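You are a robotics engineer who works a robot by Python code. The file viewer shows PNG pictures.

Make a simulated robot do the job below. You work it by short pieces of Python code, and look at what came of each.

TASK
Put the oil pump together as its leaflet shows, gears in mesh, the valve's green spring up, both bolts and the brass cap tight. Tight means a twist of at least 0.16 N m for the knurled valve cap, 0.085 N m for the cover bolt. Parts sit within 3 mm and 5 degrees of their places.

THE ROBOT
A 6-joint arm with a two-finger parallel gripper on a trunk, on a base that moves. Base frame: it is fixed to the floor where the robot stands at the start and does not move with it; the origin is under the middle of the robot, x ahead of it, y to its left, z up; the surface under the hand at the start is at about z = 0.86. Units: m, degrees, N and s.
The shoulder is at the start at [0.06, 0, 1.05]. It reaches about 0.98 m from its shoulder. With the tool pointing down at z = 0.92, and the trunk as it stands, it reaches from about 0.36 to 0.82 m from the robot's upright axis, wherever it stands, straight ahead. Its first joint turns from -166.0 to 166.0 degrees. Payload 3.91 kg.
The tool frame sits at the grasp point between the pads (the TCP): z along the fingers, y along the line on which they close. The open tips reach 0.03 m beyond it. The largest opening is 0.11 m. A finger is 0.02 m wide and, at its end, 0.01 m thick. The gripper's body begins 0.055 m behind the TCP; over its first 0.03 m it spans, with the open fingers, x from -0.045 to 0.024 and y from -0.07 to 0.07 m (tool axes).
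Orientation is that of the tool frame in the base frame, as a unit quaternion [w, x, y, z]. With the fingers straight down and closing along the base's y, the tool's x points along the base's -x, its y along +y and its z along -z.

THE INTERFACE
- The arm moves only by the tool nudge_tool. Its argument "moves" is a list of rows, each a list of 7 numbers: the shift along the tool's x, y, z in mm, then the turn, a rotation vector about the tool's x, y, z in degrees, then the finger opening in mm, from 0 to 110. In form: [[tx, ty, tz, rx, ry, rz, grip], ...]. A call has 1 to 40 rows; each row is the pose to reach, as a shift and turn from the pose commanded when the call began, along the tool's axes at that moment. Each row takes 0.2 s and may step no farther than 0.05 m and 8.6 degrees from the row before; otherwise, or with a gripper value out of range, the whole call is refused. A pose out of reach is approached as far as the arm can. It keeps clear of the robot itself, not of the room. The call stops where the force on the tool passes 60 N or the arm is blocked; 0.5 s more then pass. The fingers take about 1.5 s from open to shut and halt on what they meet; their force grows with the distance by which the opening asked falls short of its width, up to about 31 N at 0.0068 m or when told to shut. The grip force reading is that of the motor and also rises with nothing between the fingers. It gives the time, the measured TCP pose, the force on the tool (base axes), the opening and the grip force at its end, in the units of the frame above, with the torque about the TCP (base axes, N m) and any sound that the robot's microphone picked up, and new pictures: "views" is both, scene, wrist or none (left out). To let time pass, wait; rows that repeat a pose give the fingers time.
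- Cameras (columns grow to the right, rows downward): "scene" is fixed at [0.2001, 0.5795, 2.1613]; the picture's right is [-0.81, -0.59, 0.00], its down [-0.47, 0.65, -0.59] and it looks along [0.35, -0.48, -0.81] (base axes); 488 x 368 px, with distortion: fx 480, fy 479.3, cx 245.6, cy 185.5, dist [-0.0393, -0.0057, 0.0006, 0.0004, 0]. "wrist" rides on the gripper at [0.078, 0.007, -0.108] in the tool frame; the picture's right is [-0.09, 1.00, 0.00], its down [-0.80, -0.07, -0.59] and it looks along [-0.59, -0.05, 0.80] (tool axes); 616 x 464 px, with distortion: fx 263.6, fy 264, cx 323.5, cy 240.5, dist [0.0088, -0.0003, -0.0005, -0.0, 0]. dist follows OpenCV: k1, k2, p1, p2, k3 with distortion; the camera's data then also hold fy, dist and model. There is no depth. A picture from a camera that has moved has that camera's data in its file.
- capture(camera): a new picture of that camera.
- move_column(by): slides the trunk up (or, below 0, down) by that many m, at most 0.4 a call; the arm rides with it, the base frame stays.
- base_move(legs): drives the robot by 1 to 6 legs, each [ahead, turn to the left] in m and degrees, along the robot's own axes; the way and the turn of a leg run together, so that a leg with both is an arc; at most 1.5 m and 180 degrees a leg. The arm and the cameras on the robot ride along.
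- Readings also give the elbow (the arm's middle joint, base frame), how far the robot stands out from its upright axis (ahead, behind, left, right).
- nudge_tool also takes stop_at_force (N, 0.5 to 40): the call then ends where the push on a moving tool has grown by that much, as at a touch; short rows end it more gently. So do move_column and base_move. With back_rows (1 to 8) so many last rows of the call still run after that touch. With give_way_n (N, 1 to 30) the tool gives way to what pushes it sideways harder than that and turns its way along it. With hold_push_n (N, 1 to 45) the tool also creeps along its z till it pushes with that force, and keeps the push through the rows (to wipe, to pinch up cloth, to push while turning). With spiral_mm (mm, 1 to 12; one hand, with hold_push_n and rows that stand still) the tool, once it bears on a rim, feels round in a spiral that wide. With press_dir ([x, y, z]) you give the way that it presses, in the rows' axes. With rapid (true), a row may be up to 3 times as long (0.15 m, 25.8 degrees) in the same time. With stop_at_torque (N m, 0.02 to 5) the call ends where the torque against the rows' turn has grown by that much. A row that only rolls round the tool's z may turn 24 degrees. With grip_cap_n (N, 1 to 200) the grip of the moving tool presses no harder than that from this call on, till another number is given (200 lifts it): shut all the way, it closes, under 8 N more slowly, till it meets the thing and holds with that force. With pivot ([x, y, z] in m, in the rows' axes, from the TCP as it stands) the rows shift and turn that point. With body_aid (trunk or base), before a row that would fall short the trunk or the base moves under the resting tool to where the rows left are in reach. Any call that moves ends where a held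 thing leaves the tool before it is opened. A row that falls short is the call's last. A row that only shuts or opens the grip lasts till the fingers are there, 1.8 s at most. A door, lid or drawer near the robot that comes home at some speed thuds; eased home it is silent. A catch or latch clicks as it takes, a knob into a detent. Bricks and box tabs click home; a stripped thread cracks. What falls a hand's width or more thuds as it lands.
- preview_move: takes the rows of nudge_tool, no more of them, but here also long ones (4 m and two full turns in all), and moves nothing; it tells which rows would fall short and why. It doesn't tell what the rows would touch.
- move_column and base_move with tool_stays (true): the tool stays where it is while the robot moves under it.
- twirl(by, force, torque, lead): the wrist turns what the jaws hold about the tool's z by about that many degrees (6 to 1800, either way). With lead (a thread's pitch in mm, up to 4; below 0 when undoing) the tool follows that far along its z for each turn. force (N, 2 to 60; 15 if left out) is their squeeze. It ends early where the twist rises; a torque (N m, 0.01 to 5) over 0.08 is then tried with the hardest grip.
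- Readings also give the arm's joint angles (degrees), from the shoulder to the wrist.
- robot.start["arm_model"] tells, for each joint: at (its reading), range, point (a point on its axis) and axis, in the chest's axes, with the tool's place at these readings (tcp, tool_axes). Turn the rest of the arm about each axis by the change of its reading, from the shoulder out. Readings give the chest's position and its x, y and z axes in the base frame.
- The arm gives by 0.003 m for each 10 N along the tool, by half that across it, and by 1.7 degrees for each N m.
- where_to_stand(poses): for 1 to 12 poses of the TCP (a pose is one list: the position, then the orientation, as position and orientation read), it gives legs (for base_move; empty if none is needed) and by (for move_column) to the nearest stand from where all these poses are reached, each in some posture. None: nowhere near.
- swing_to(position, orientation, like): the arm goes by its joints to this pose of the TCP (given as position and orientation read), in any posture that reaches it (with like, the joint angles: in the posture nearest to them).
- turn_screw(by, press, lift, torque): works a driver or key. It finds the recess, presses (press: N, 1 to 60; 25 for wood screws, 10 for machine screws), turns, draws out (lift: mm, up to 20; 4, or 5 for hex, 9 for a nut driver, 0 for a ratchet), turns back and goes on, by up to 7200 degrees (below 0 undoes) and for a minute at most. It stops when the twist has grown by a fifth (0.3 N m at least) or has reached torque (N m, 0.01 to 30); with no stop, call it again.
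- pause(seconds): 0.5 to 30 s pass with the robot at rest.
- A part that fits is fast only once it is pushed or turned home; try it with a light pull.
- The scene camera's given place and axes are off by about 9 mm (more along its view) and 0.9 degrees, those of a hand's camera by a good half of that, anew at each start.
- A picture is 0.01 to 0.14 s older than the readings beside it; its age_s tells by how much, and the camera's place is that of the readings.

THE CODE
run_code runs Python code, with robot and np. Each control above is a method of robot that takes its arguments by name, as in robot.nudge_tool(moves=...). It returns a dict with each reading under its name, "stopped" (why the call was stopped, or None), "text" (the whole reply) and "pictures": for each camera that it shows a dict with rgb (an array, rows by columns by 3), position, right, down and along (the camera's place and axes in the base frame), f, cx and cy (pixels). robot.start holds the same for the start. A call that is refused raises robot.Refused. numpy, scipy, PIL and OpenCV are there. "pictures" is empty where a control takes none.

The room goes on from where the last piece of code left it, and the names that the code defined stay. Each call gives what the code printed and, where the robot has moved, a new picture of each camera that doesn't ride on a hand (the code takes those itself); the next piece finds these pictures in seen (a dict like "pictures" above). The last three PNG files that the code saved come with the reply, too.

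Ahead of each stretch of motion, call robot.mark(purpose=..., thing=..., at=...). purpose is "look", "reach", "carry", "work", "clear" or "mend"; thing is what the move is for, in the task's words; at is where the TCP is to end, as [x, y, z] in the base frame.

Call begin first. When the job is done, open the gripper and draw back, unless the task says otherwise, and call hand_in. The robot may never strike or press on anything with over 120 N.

Request:
begin()

```text
The code runs in /workdir/runs/start0.
time: 0.0
position: [0.3907, -0.1776, 1.1492]
orientation: [-0.001, 0.0, 1.0, 0.0]
force: [0.4, -0.3, 0.5]
moment: [-0.01, 0.0, 0.01]
gripper_width: 0.1101
grip_force: 0.0
joint angles: [28.1, -3.0, 0.0, 114.0, 0.0, 69.0, -28.1]
elbow: [0.0752, -0.0058, 1.4503]
trunk travel left (down, up): [-0.475, 0.135]
robot x, y, heading: [-0.0006, -0.0001, 0.1]
stands out: [0.444, 0.26, 0.263, 0.263]
chest position: [-0.0001, 0.0007, 1.0507]
chest axes: [[1.0, 0.0, 0.0], [0.0, 1.0, 0.0], [0.0, 0.0, 1.0]]
at 0 s; pictures: scene
```

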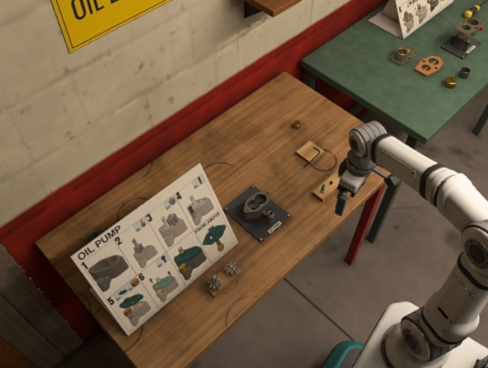

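```python
from PIL import Image
import cv2, json
print(robot.start.keys())
print(robot.start['text'])
print(robot.start['arm_model'])
s=robot.capture(camera='scene'); w=robot.capture(camera='wrist')
print(s.keys())
S=s['pictures']['scene']; W=w['pictures']['wrist']
print({k:v for k,v in S.items() if k!='rgb'});print({k:v for k,v in W.items() if k!='rgb'})
Image.fromarray(S['rgb']).resize((488*3,368*3),Image.LANCZOS).save('s.png')
Image.fromarray(W['rgb']).resize((616*2,464*2),Image.LANCZOS).save('w.png')
```

```text
dict_keys(['stopped', 'text', 'time', 'position', 'orientation', 'force', 'moment', 'gripper_width', 'grip_force', 'joint angles', 'elbow', 'trunk travel left (down, up)', 'robot x, y, heading', 'stands out', 'chest position', 'chest axes', 'pictures', 'arm_model'])
time: 0.0
position: [0.3907, -0.1776, 1.1492]
orientation: [-0.001, 0.0, 1.0, 0.0]
force: [0.4, -0.3, 0.5]
moment: [-0.01, 0.0, 0.01]
gripper_width: 0.1101
grip_force: 0.0
joint angles: [28.1, -3.0, 0.0, 114.0, 0.0, 69.0, -28.1]
elbow: [0.0752, -0.0058, 1.4503]
trunk travel left (down, up): [-0.475, 0.135]
robot x, y, heading: [-0.0006, -0.0001, 0.1]
stands out: [0.444, 0.26, 0.263, 0.263]
chest position: [-0.0001, 0.0007, 1.0507]
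chest axes: [[1.0, 0.0, 0.0], [0.0, 1.0, 0.0], [0.0, 0.0, 1.0]]
{'at': [28.14, -3.04, 0.0, 114.04, 0.0, 69.0, -28.14], 'range': [[-164.0, 164.0], [-84.0, 118.0], [0.0, 0.0], [2.0, 147.0], [-164.0, 164.0], [-115.0, 115.0], [-172.0, 172.0]], 'point': [[0.06, 0.0, -0.1598], [0.06, 0.0, 0.0002], [0.0543, 0.003, 0.12], [0.0745, -0.0078, 0.4016], [0.184, -0.0663, 0.3944], [0.3911, -0.1771, 0.3043], [0.3911, -0.1771, 0.2343]], 'axis': [[0.0, 0.0, -1.0], [0.4716, 0.8818, 0.0], [0.0, 0.0, 0.0], [0.4716, 0.8818, 0.0], [0.8232, -0.4403, -0.3584], [0.4716, 0.8818, 0.0], [0.0, 0.0, -1.0]], 'slides': [False, False, False, False, False, False, False], 'tcp': [0.3911, -0.1771, 0.0993], 'tool_axes': [[-1.0, 0.0, 0.0], [0.0, 1.0, 0.0], [0.0, 0.0, -1.0]]}
dict_keys(['stopped', 'text', 'taken', 'pictures'])
{'position': array([0.2001, 0.5795, 2.1613]), 'right': array([-0.8095, -0.5872,  0.    ]), 'down': array([-0.4749,  0.6547, -0.5881]), 'along': array([ 0.3453, -0.476 , -0.8088]), 'f': 480.0, 'cx': 245.6, 'cy': 185.5, 'fy': 479.3, 'dist': array([-0.0393, -0.0057,  0.0006,  0.0004,  0.    ]), 'model': 'radial', 'age_s': 0.094}
{'position': array([ 0.3134, -0.1706,  1.2572]), 'right': array([8.89e-02, 9.96e-01, 1.00e-04]), 'down': array([ 0.8011, -0.0717,  0.5941]), 'along': array([ 0.5918, -0.0527, -0.8043]), 'f': 263.6, 'cx': 323.5, 'cy': 240.5, 'fy': 264.0, 'dist': array([ 0.0088, -0.0003, -0.0005, -0.    ,  0.    ]), 'model': 'radial', 'age_s': 0.094}
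at 0 s; pictures: s.png, w.png
```

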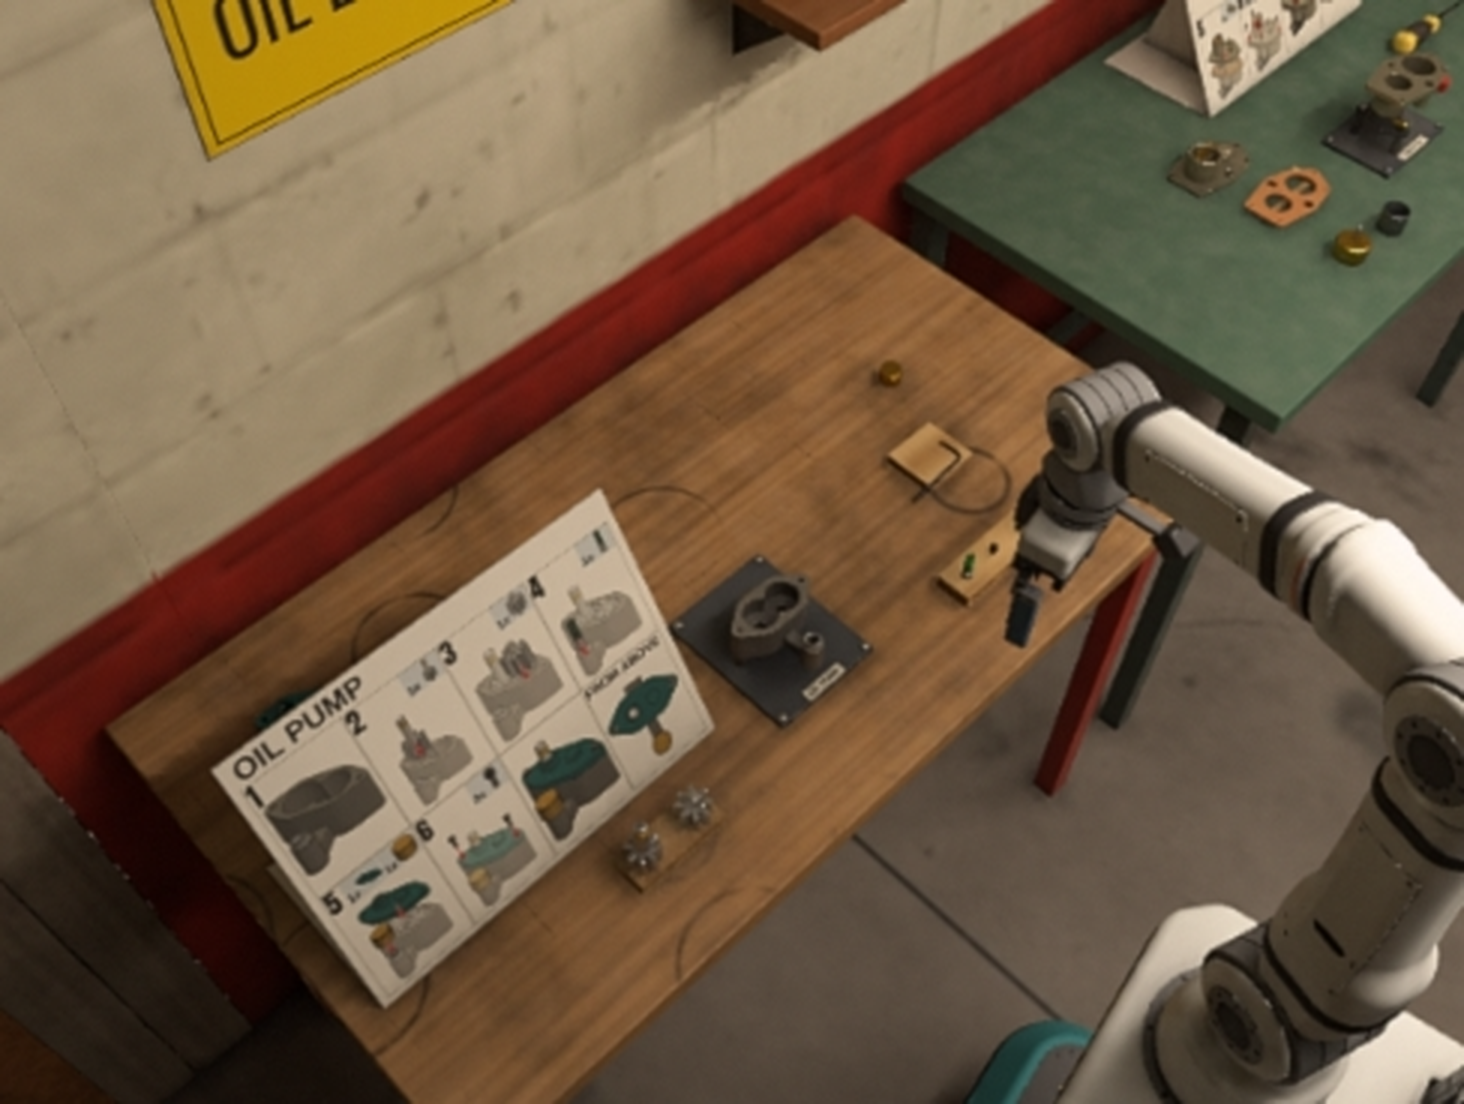

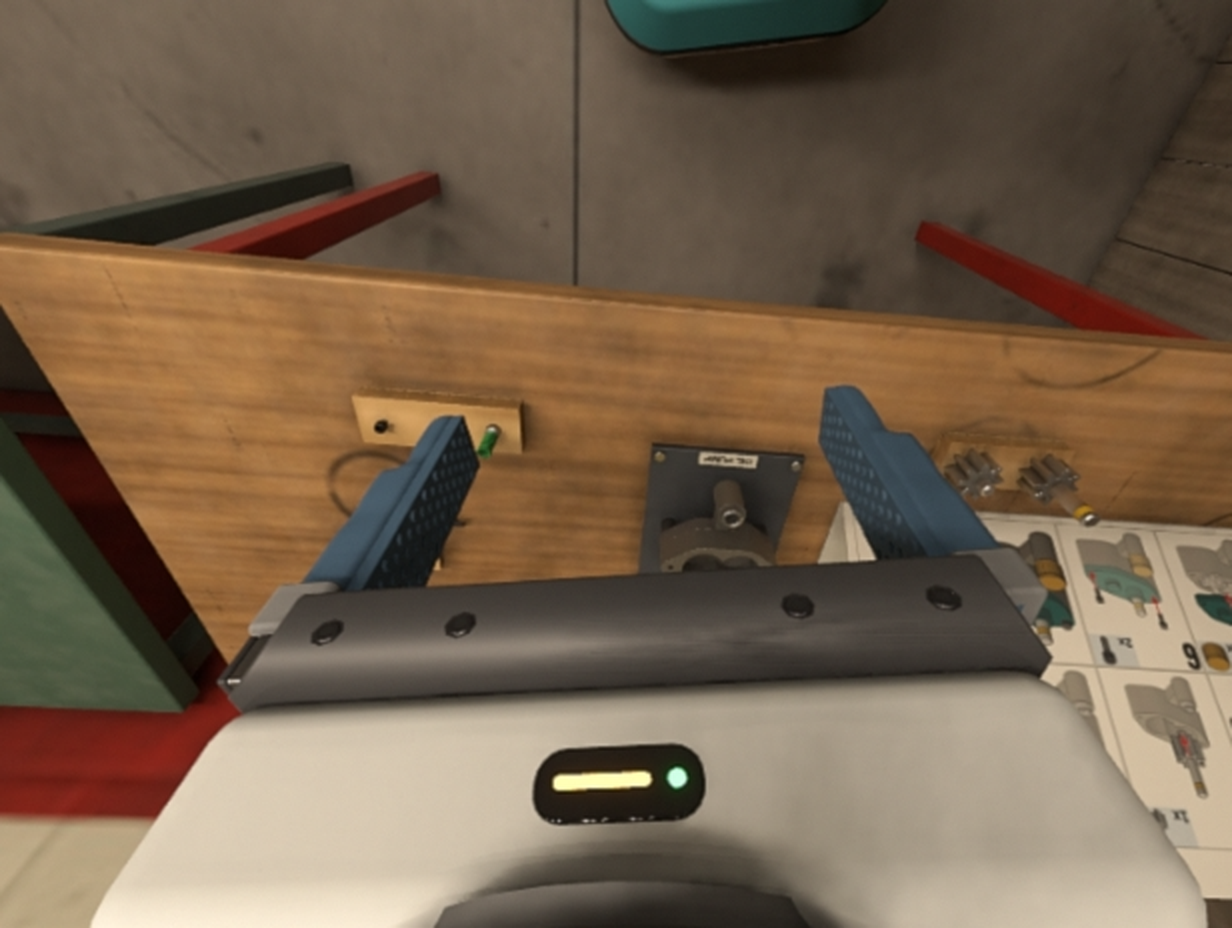

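```python
from scipy.spatial.transform import Rotation as Rot
def K(c): return np.array([[c['f'],0,c['cx']],[0,c['fy'],c['cy']],[0,0,1.]])
def Rc(c): return np.array([c['right'],c['down'],c['along']])
def ray(c,u,v):
    p=cv2.undistortPoints(np.array([[[u,v]]],float),K(c),np.array(c['dist'],float))[0,0]
    d=Rc(c).T@np.array([p[0],p[1],1.]); return d/np.linalg.norm(d)
def onz(c,u,v,z):
    d=ray(c,u,v); t=(z-c['position'][2])/d[2]; return c['position']+t*d
def proj(c,P):
    P=np.atleast_2d(np.array(P,float)); X=(P-c['position'])@Rc(c).T
    r,_=cv2.projectPoints(X,np.zeros(3),np.zeros(3),K(c),np.array(c['dist'],float)); return r[:,0,:]
def avg(cam,n=8):
    L=[robot.capture(camera=cam)['pictures'][cam] for i in range(n)]
    c=dict(L[-1]); c['rgb']=np.mean([l['rgb'].astype(float) for l in L],0).round().astype(np.uint8); return c
def crop(c,u0,v0,u1,v1,k,name,gain=1.0,grid=0):
    a=np.clip(c['rgb'].astype(float)*gain,0,255).astype(np.uint8)
    im=Image.fromarray(a).crop((u0,v0,u1,v1)).resize(((u1-u0)*k,(v1-v0)*k),Image.BICUBIC); im.save(name); return im
S0=avg('scene',12); W0=avg('wrist',8)
src=np.float32([[212,767],[600,489],[714,730],[387,1007]])/3-1/3
dst=np.float32([[0,0],[1400,0],[1400,900],[0,900]])
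H=cv2.getPerspectiveTransform(src,dst)
Image.fromarray(cv2.warpPerspective(S0['rgb'],H,(1400,900),flags=cv2.INTER_LANCZOS4)).save('a.png')
crop(S0,210,110,360,260,8,'b.png',1.3)
crop(S0,60,190,270,345,6,'c.png',1.3)
for n,(u,v,z) in dict(cap=(890,373,.87),key=(930,455,.88),valve=(970,566,.89),bolt=(993,549,.88),pump=(770,600,.91),vb=(812,638,.9),g1=(693,803,.89),g2=(642,848,.89),cover=(280,708,.88),l1=(387,1007,.86),l2=(714,730,.86),t1=(857,215,.86),t2=(105,725,.86)).items():
    print(n,onz(S0,u/3-1/3,v/3-1/3,z).round(3))
```

```text
cap [ 0.765 -0.516  0.87 ]
key [ 0.653 -0.425  0.88 ]
valve [ 0.532 -0.308  0.89 ]
bolt [ 0.525 -0.35   0.88 ]
pump [ 0.674 -0.132  0.91 ]
vb [ 0.615 -0.124  0.9  ]
g1 [0.605 0.096 0.89 ]
g2 [0.616 0.162 0.89 ]
cover [1.015 0.256 0.88 ]
l1 [0.717 0.414 0.86 ]
l2 [0.647 0.006 0.86 ]
t1 [ 0.963 -0.747  0.86 ]
t2 [1.161 0.374 0.86 ]
at 0 s; pictures: a.png, b.png, c.png
```

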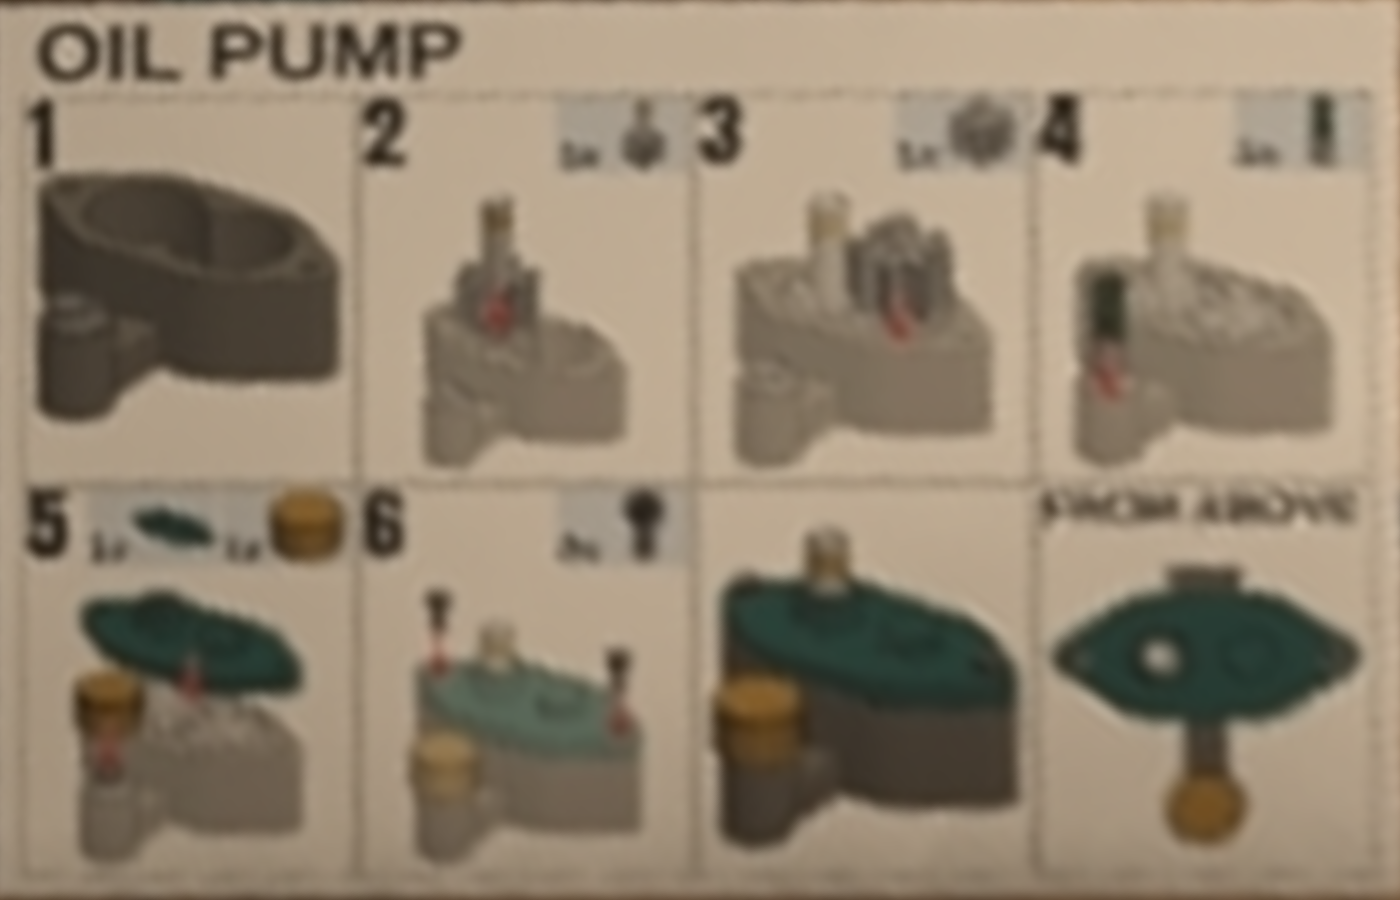

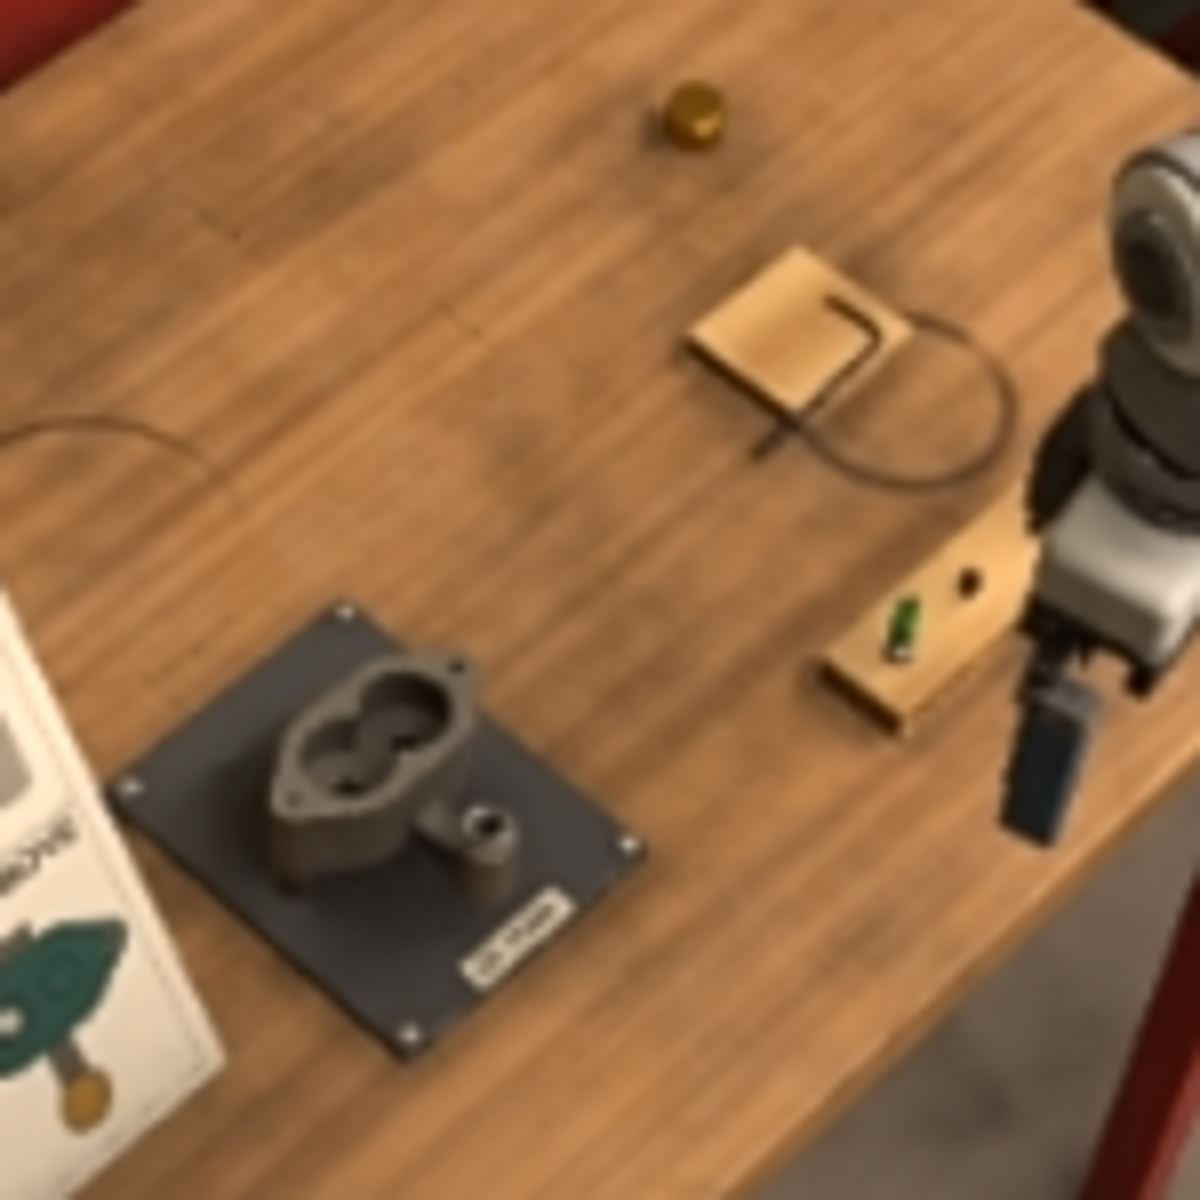

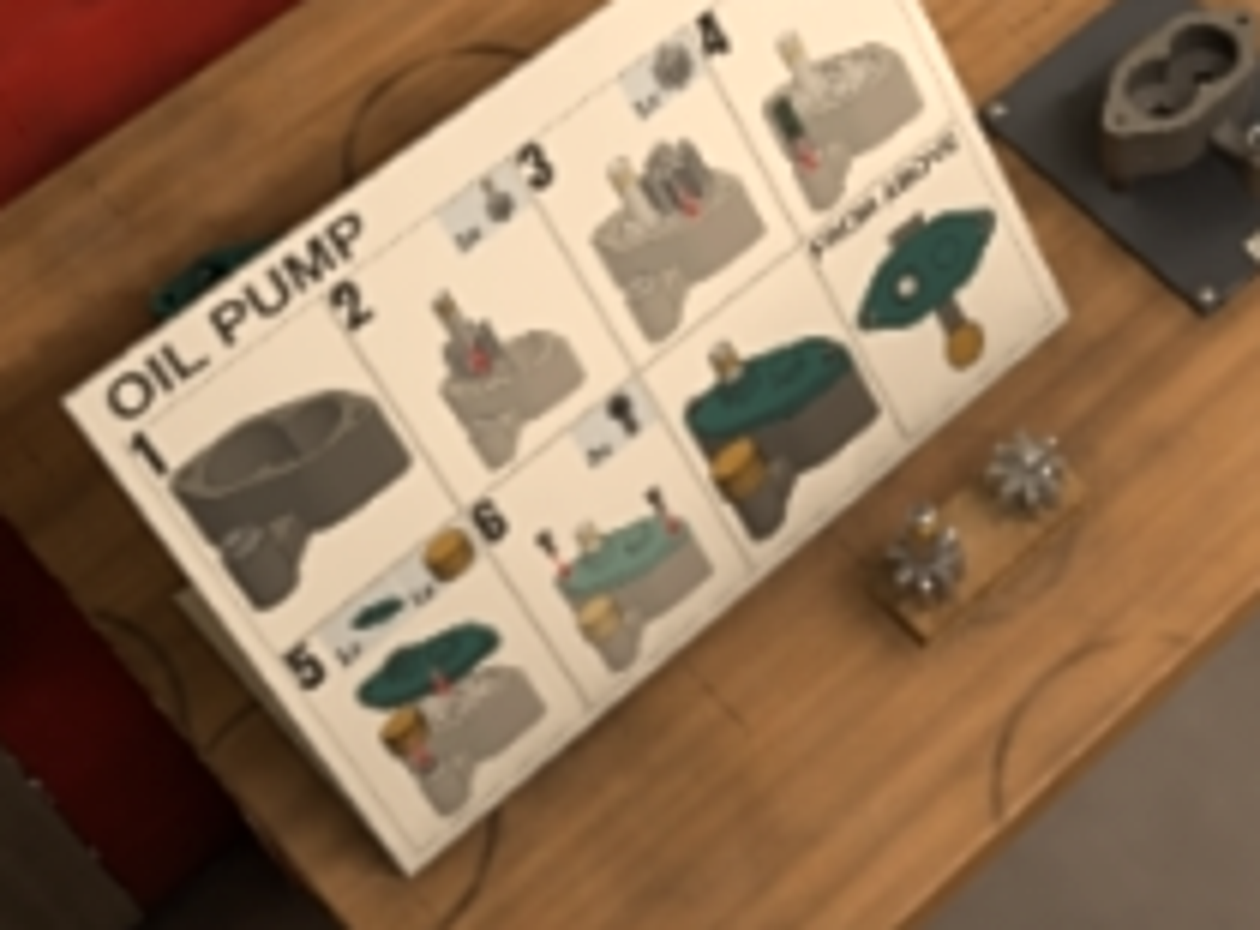

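```python
def cropr(c,u0,v0,u1,v1,k,name,gain=1.0):
    a=np.clip(c['rgb'].astype(float)*gain,0,255).astype(np.uint8)
    im=Image.fromarray(a).crop((u0,v0,u1,v1)).resize(((u1-u0)*k,(v1-v0)*k),Image.LANCZOS); im.save(name); return im
cropr(W0,160,180,280,300,9,'a.png',1.2)
cropr(W0,300,200,420,300,10,'b.png',1.3)
cropr(W0,450,200,616,400,7,'c.png',1.2)
def tri(obs):
    A=np.zeros((3,3));b=np.zeros(3);rs=[]
    for c,u,v in obs:
        d=ray(c,u,v);M=np.eye(3)-np.outer(d,d);A+=M;b+=M@c['position'];rs.append((M,c['position']))
    P=np.linalg.solve(A,b); return P,[float(np.linalg.norm(M@(P-p)).round(4)) for M,p in rs]
def s8(x,y): return (210+(x+.5)/8-.5,110+(y+.5)/8-.5)
def w2(x,y): return ((x+.5)/2-.5,(y+.5)/2-.5)
print('screw R',tri([(S0,*s8(629,846)),(W0,*w2(660,456))]))
print('screw L',tri([(S0,*s8(410,1034)),(W0,*w2(796,465))]))
print('vbore',tri([(S0,*s8(487,823)),(W0,*w2(733,517))]))
```

```text
screw R (array([ 0.58263867, -0.18120937,  0.84712033]), [0.0039, 0.0039])
screw L (array([ 0.60348481, -0.05561408,  0.84905485]), [0.0032, 0.0032])
vbore (array([ 0.61419357, -0.12201975,  0.90641938]), [0.0019, 0.0019])
at 0 s; pictures: a.png, b.png, c.png
```

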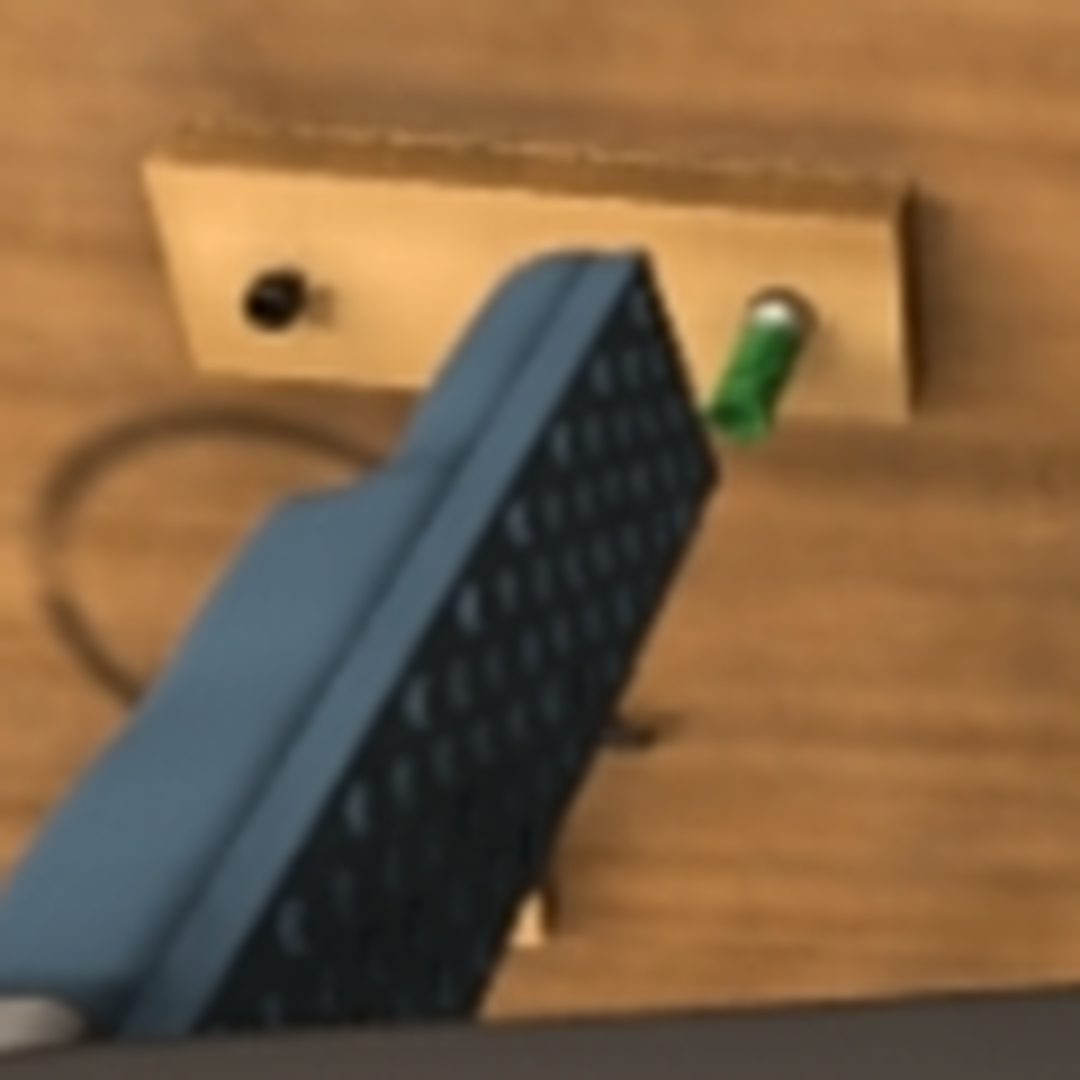

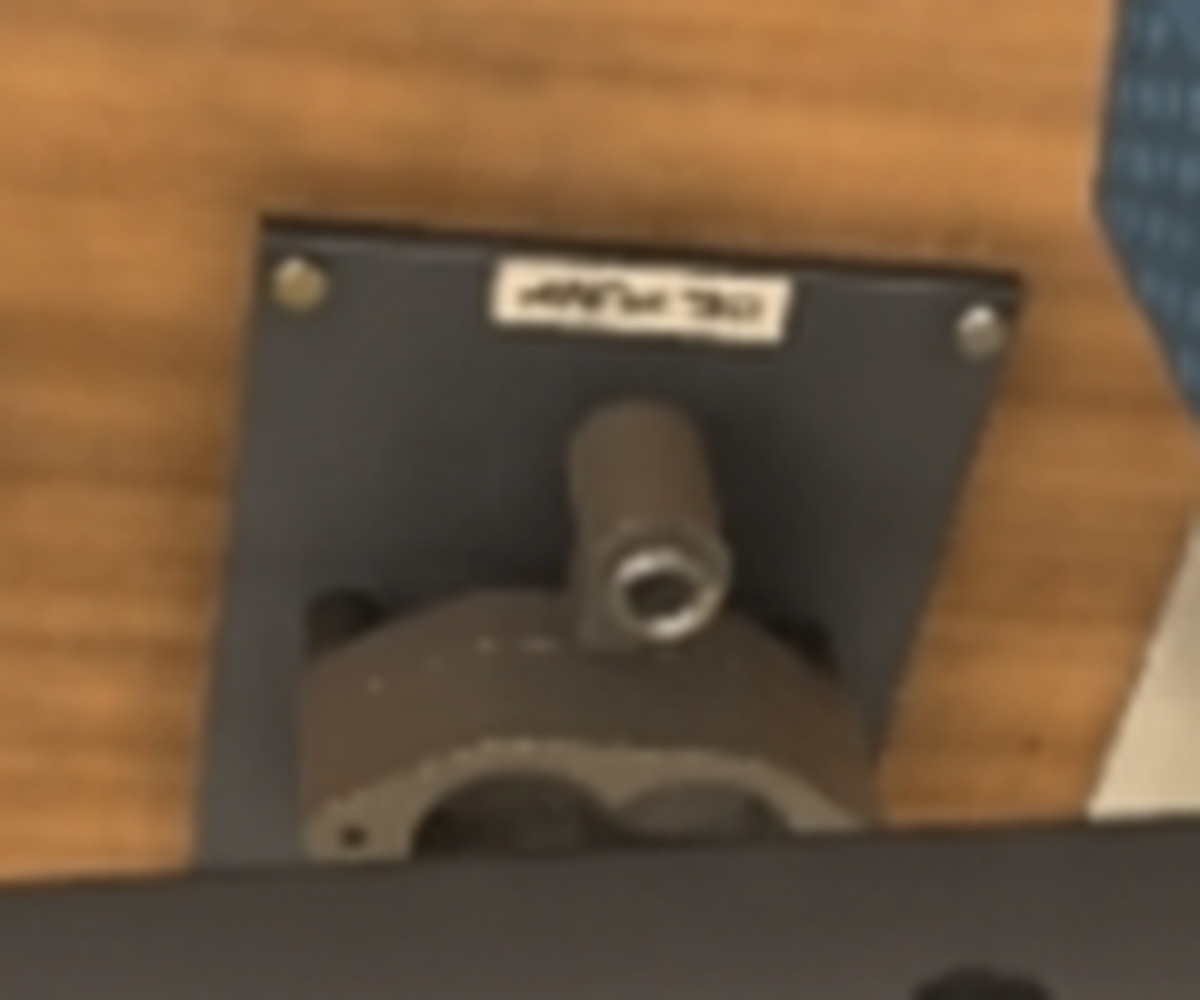

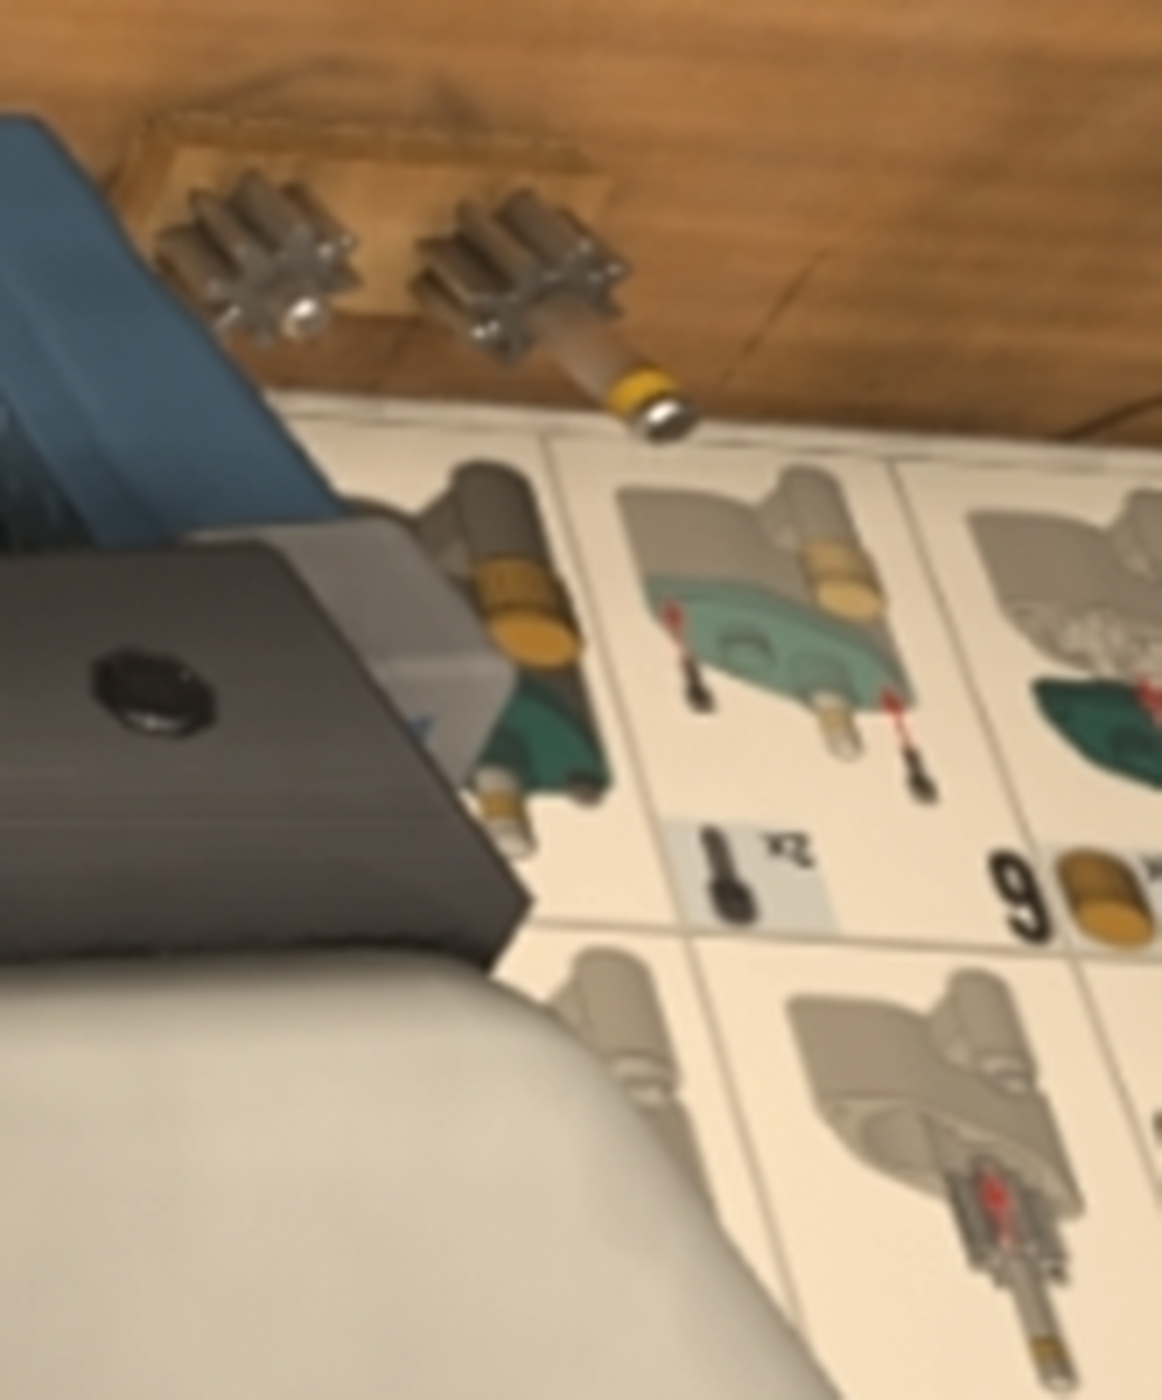

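```python
def Rq(q): return Rot.from_quat([q[1],q[2],q[3],q[0]]).as_matrix()
st=robot.start
p0=np.array(st['position']);R0=Rq(st['orientation'])
print(st['position'],st['orientation'])
print('cam in tool',R0.T@(W0['position']-p0)); print(Rc(W0)@R0)
for sy in(-1,1):
  for sx in (1,-1):
    print(sx,sy,proj(W0,p0+R0@np.array([sx*.01,sy*.055,.03])))
cropr(W0,200,195,260,255,16,'a.png',1.5)
cropr(W0,395,180,455,240,16,'b.png',1.5)
# leaflet
def s3(x,y): return ((x+.5)/3-.5,(y+.5)/3-.5)
for zt in (.84,.85,.86):
  a=onz(S0,*s3(387,1007),zt);b=onz(S0,*s3(714,730),zt)
  print(zt,a,b,np.linalg.norm(a-b))
for z in (1.0,1.05,1.08,1.1,1.12,1.15):
  c=onz(S0,*s3(212,767),z);d=onz(S0,*s3(600,489),z);print(z,c.round(3),d.round(3),np.linalg.norm(c-d).round(3))
print(tri([(S0,*s3(714,730)),(W0,*w2(846,503))]))
def s6(x,y): return (60+(x+.5)/6-.5,190+(y+.5)/6-.5)
def w7(x,y): return (450+(x+.5)/7-.5,200+(y+.5)/7-.5)
print('shaft top',tri([(S0,*s6(926,513)),(W0,*w7(668,420))]))
print('idler top',tri([(S0,*s6(1027,463)),(W0,*w7(304,318))]))
for uv in [(600,1100),(900,810),(1150,550)]: print(onz(S0,*s3(*uv),.85))
for uv in [(20,236),(600,290),(1200,340)]: print(onz(W0,*w2(*uv),.85))
```

```text
[0.3907, -0.1776, 1.1492] [-0.001, 0.0, 1.0, 0.0]
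cam in tool [ 0.07751585  0.007      -0.10784518]
[[-8.88996222e-02  9.96000000e-01 -2.77799622e-04]
 [-7.99910199e-01 -7.17000000e-02 -5.95701010e-01]
 [-5.93407415e-01 -5.27000000e-02  8.03114793e-01]]
1 -1 [[227.88718433 199.86393474]]
-1 -1 [[237.60027384 228.27765415]]
1 1 [[419.28502917 184.19151005]]
-1 1 [[415.06924727 214.80895212]]
0.84 [0.72456768 0.41178305 0.84      ] [ 0.65341049 -0.00305739  0.84      ] 0.4208989677661826
0.85 [0.72059835 0.41305239 0.85      ] [0.6499797  0.00135158 0.85      ] 0.41771347644879653
0.86 [0.71662902 0.41432172 0.86      ] [0.64654891 0.00576055 0.86      ] 0.414527985131411
1.0 [0.944 0.366 1.   ] [ 0.863 -0.091  1.   ] 0.465
1.05 [0.912 0.376 1.05 ] [ 0.834 -0.062  1.05 ] 0.445
1.08 [0.893 0.381 1.08 ] [ 0.817 -0.045  1.08 ] 0.433
1.1 [0.88  0.385 1.1  ] [ 0.806 -0.034  1.1  ] 0.425
1.12 [0.867 0.388 1.12 ] [ 0.794 -0.022  1.12 ] 0.417
1.15 [0.848 0.394 1.15 ] [ 0.777 -0.005  1.15 ] 0.405
(array([ 0.65431246, -0.00216927,  0.84771165]), [0.0038, 0.0038])
shaft top (array([0.61692093, 0.15773796, 0.93414927]), [0.003, 0.003])
idler top (array([0.60791896, 0.09454753, 0.89738565]), [0.0049, 0.0049])
[0.50901001 0.36212497 0.85      ]
[ 0.44519836 -0.03447554  0.85      ]
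[ 0.38792698 -0.47521112  0.85      ]
[ 0.35901553 -0.62050826  0.85      ]
[ 0.43074513 -0.21707114  0.85      ]
[0.51326457 0.25281317 0.85      ]
at 0 s; pictures: a.png, b.png
```

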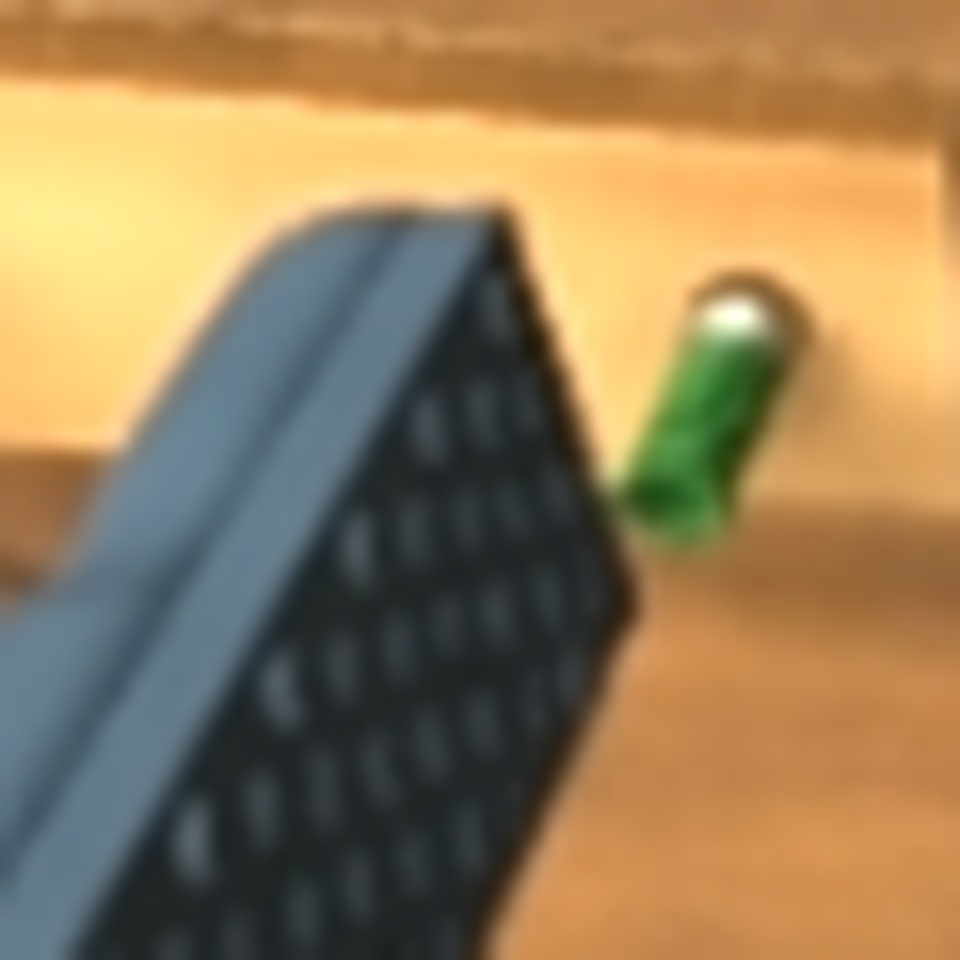

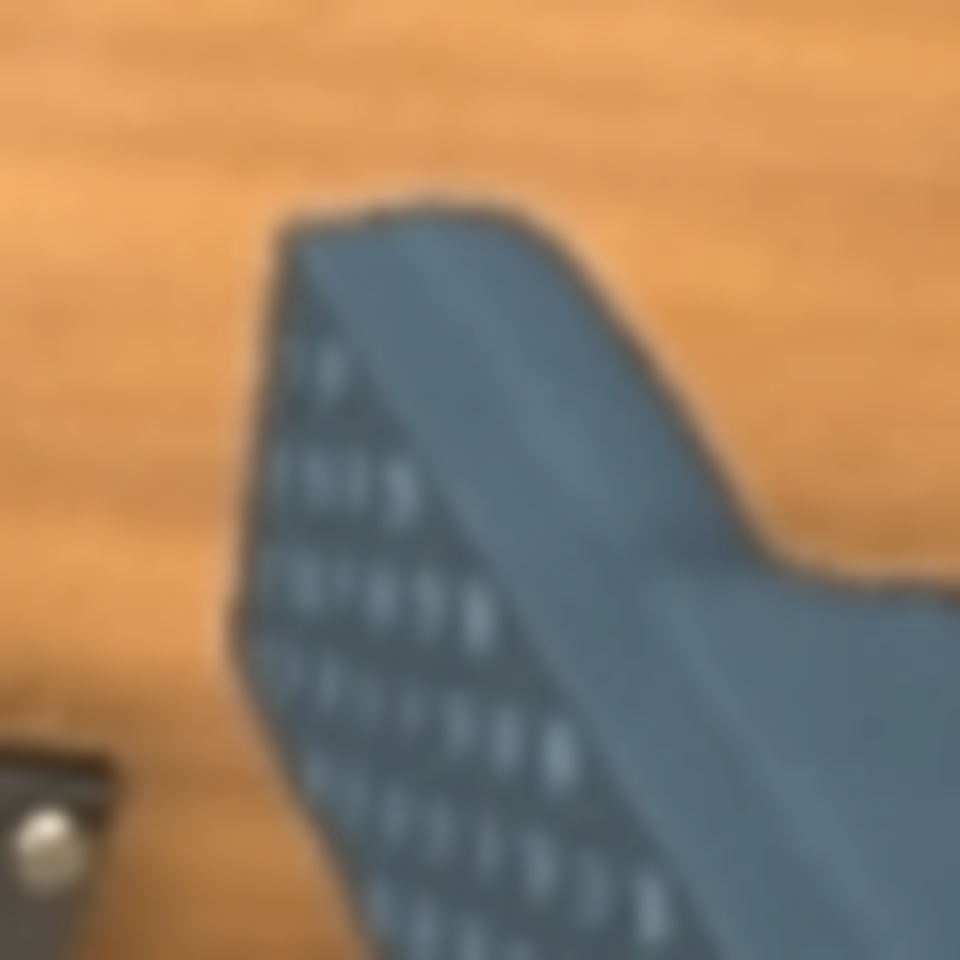

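```python
from scipy.spatial.transform import Slerp
from scipy.interpolate import PchipInterpolator, CubicSpline
D=np.diag([-1.,1,-1])
def Ry(yaw): return Rot.from_euler('z',yaw,degrees=True).as_matrix()@D
state={'r':robot.start,'g':110.}
def pose(): r=state['r']; return np.array(r['position']),Rq(r['orientation'])
def yaw_of(R): M=R@D; return np.degrees(np.arctan2(M[1,0],M[0,0]))
def show(r):
    p=np.array(r['position']);R=Rq(r['orientation'])
    print('t',r['time'],'p',p,'yaw %.2f'%yaw_of(R),'z',R[:,2].round(4),'F',r['force'],'M',r['moment'],'w',r['gripper_width'],'gf',r['grip_force'],'stop',r['stopped'])
def mkrows(pts,R1=None,grip=None,step=.035,rstep=7.,ease=True,gfrac=(0,1),rfrac=(0,1),n=None):
    p0,R0=pose(); pts=np.vstack([p0]+[np.array(p,float) for p in pts])
    if R1 is None: R1=R0
    g0=state['g']; g1=g0 if grip is None else grip
    d=np.r_[0,np.cumsum(np.maximum(np.linalg.norm(np.diff(pts,axis=0),axis=1),1e-7))]
    f=PchipInterpolator(d/d[-1],pts,axis=0)
    rv=Rot.from_matrix(R0.T@R1).as_rotvec(degrees=True)
    k=1.35 if ease else 1.
    if n is None: n=int(max(1,np.ceil(k*d[-1]/step),np.ceil(k*np.linalg.norm(rv)/rstep/(rfrac[1]-rfrac[0]))))
    rows=[]
    for i in range(1,n+1):
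        t=i/n; s=(.4*t+.6*(3*t*t-2*t**3)) if ease else t
        sg=np.clip((s-gfrac[0])/(gfrac[1]-gfrac[0]),0,1); sr=np.clip((s-rfrac[0])/(rfrac[1]-rfrac[0]),0,1)
        rows.append(list(R0.T@(f(s)-p0)*1000)+list(rv*sr)+[g0+(g1-g0)*sg])
    return [[float(x) for x in r] for r in rows]
def nud(rows,**kw):
    r=robot.nudge_tool(moves=rows,**kw); state['r']=r; state['g']=rows[-1][6]; show(r); return r
def go(pts,R1=None,grip=None,kw={},**k2):
    return nud(mkrows(pts,R1,grip,**k2),**kw)
V={}
def snap(name,n=6):
    c=avg('wrist',n); c['p'],c['R']=pose(); c['w']=state['r']['gripper_width']; V[name]=c; return c
W0['p'],W0['R']=p0,R0; W0['w']=.1101; V['w0']=W0
def full(c,name='w.png',gain=1.15): cropr(c,0,0,616,464,2,name,gain)
robot.mark(purpose='reach',thing='drive gear',at=[.617,.158,.94])
r=go([[.585,-.075,1.05]],Ry(-9.4),80)
print(r['text'])
c=snap('w1'); full(c)
```

```text
t 2.5 p [ 0.5876 -0.0768  1.0502] yaw -9.52 z [ 0.0038 -0.0023 -1.    ] F [-0.1, -0.5, -1.0] M [0.0, -0.02, 0.02] w 0.08 gf 0.2 stop None
time: 2.5
position: [0.5876, -0.0768, 1.0502]
orientation: [0.002, 0.083, 0.997, -0.001]
force: [-0.1, -0.5, -1.0]
moment: [0.0, -0.02, 0.02]
gripper_width: 0.08
grip_force: 0.2
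joint angles: [8.2, 23.0, 0.0, 96.3, -0.1, 60.5, 1.3]
elbow: [0.2495, -0.0267, 1.4043]
joints allow a turn about the tool's z of: [170.0, -170.0]
trunk travel left (down, up): [-0.475, 0.135]
robot x, y, heading: [-0.0006, -0.0001, 0.1]
stands out: [0.635, 0.26, 0.263, 0.263]
chest position: [-0.0001, 0.0007, 1.0508]
chest axes: [[1.0, 0.0, 0.0], [0.0, 1.0, 0.0], [0.0, 0.0, 1.0]]
at 3 s; pictures: scene, w.png
```

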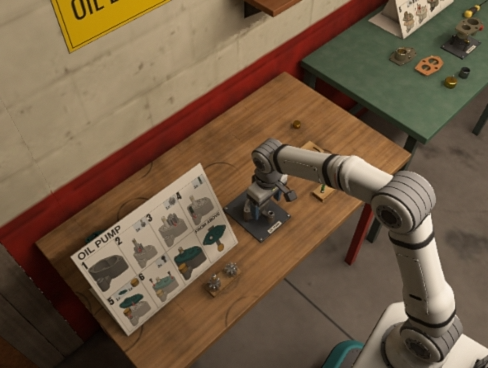

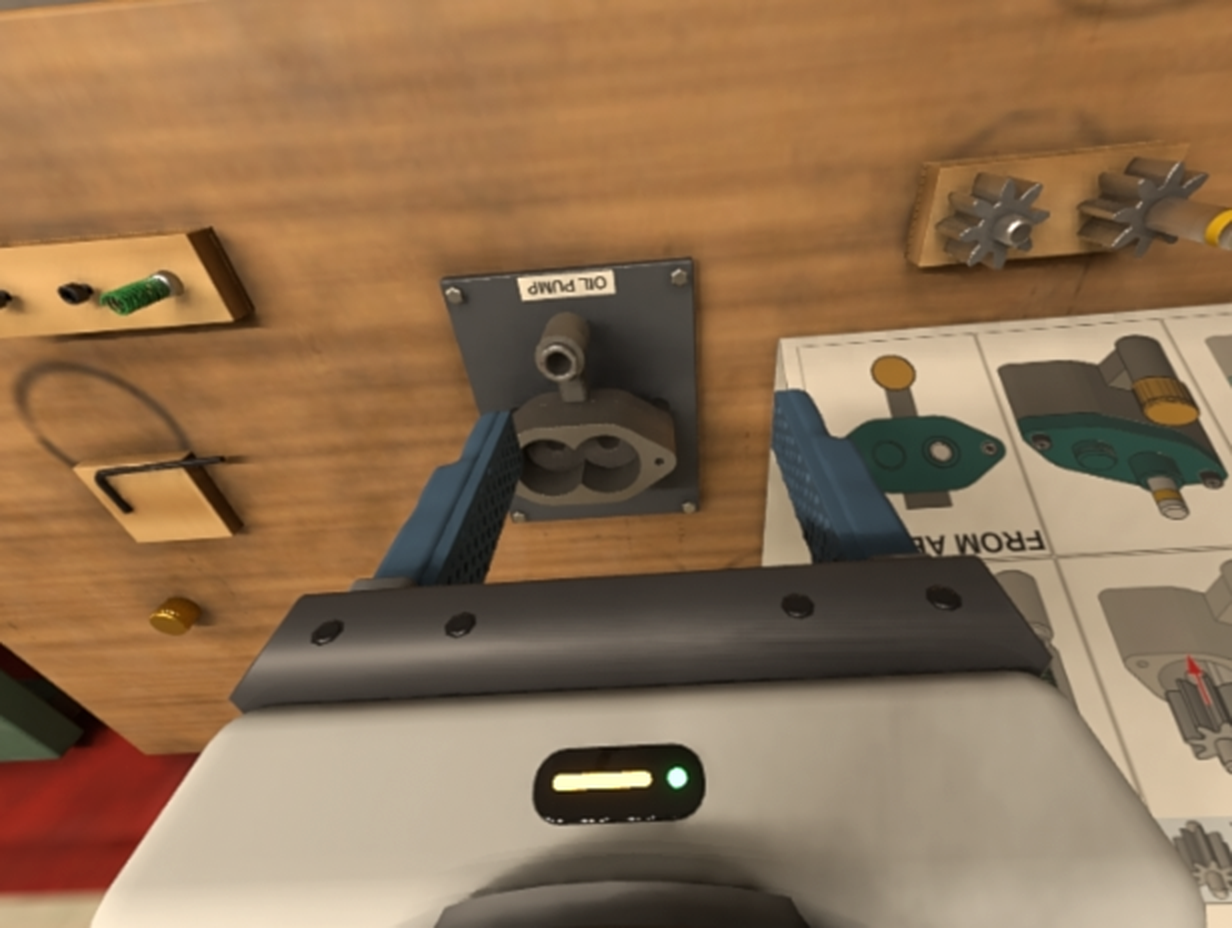

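```python
c=V['w1']
print(c['position'],Rc(c)); print(c['R'].T@(c['position']-c['p'])); print(Rc(c)@c['R'])
cropr(c,210,120,360,270,8,'a.png',1.4)
cropr(c,446,60,616,150,8,'b.png',1.3)
cropr(c,0,100,140,330,6,'c.png',1.2)
```

```text
[ 0.5121 -0.057   1.1584] [[ 2.501e-01  9.682e-01 -1.000e-04]
 [ 7.763e-01 -2.005e-01  5.977e-01]
 [ 5.786e-01 -1.495e-01 -8.017e-01]]
[ 0.07728494  0.00686331 -0.10853323]
[[-0.08656422  0.99622611 -0.00119498]
 [-0.8012406  -0.07036569 -0.59426374]
 [-0.59202299 -0.05043515  0.80424883]]
at 3 s; pictures: a.png, b.png, c.png
```

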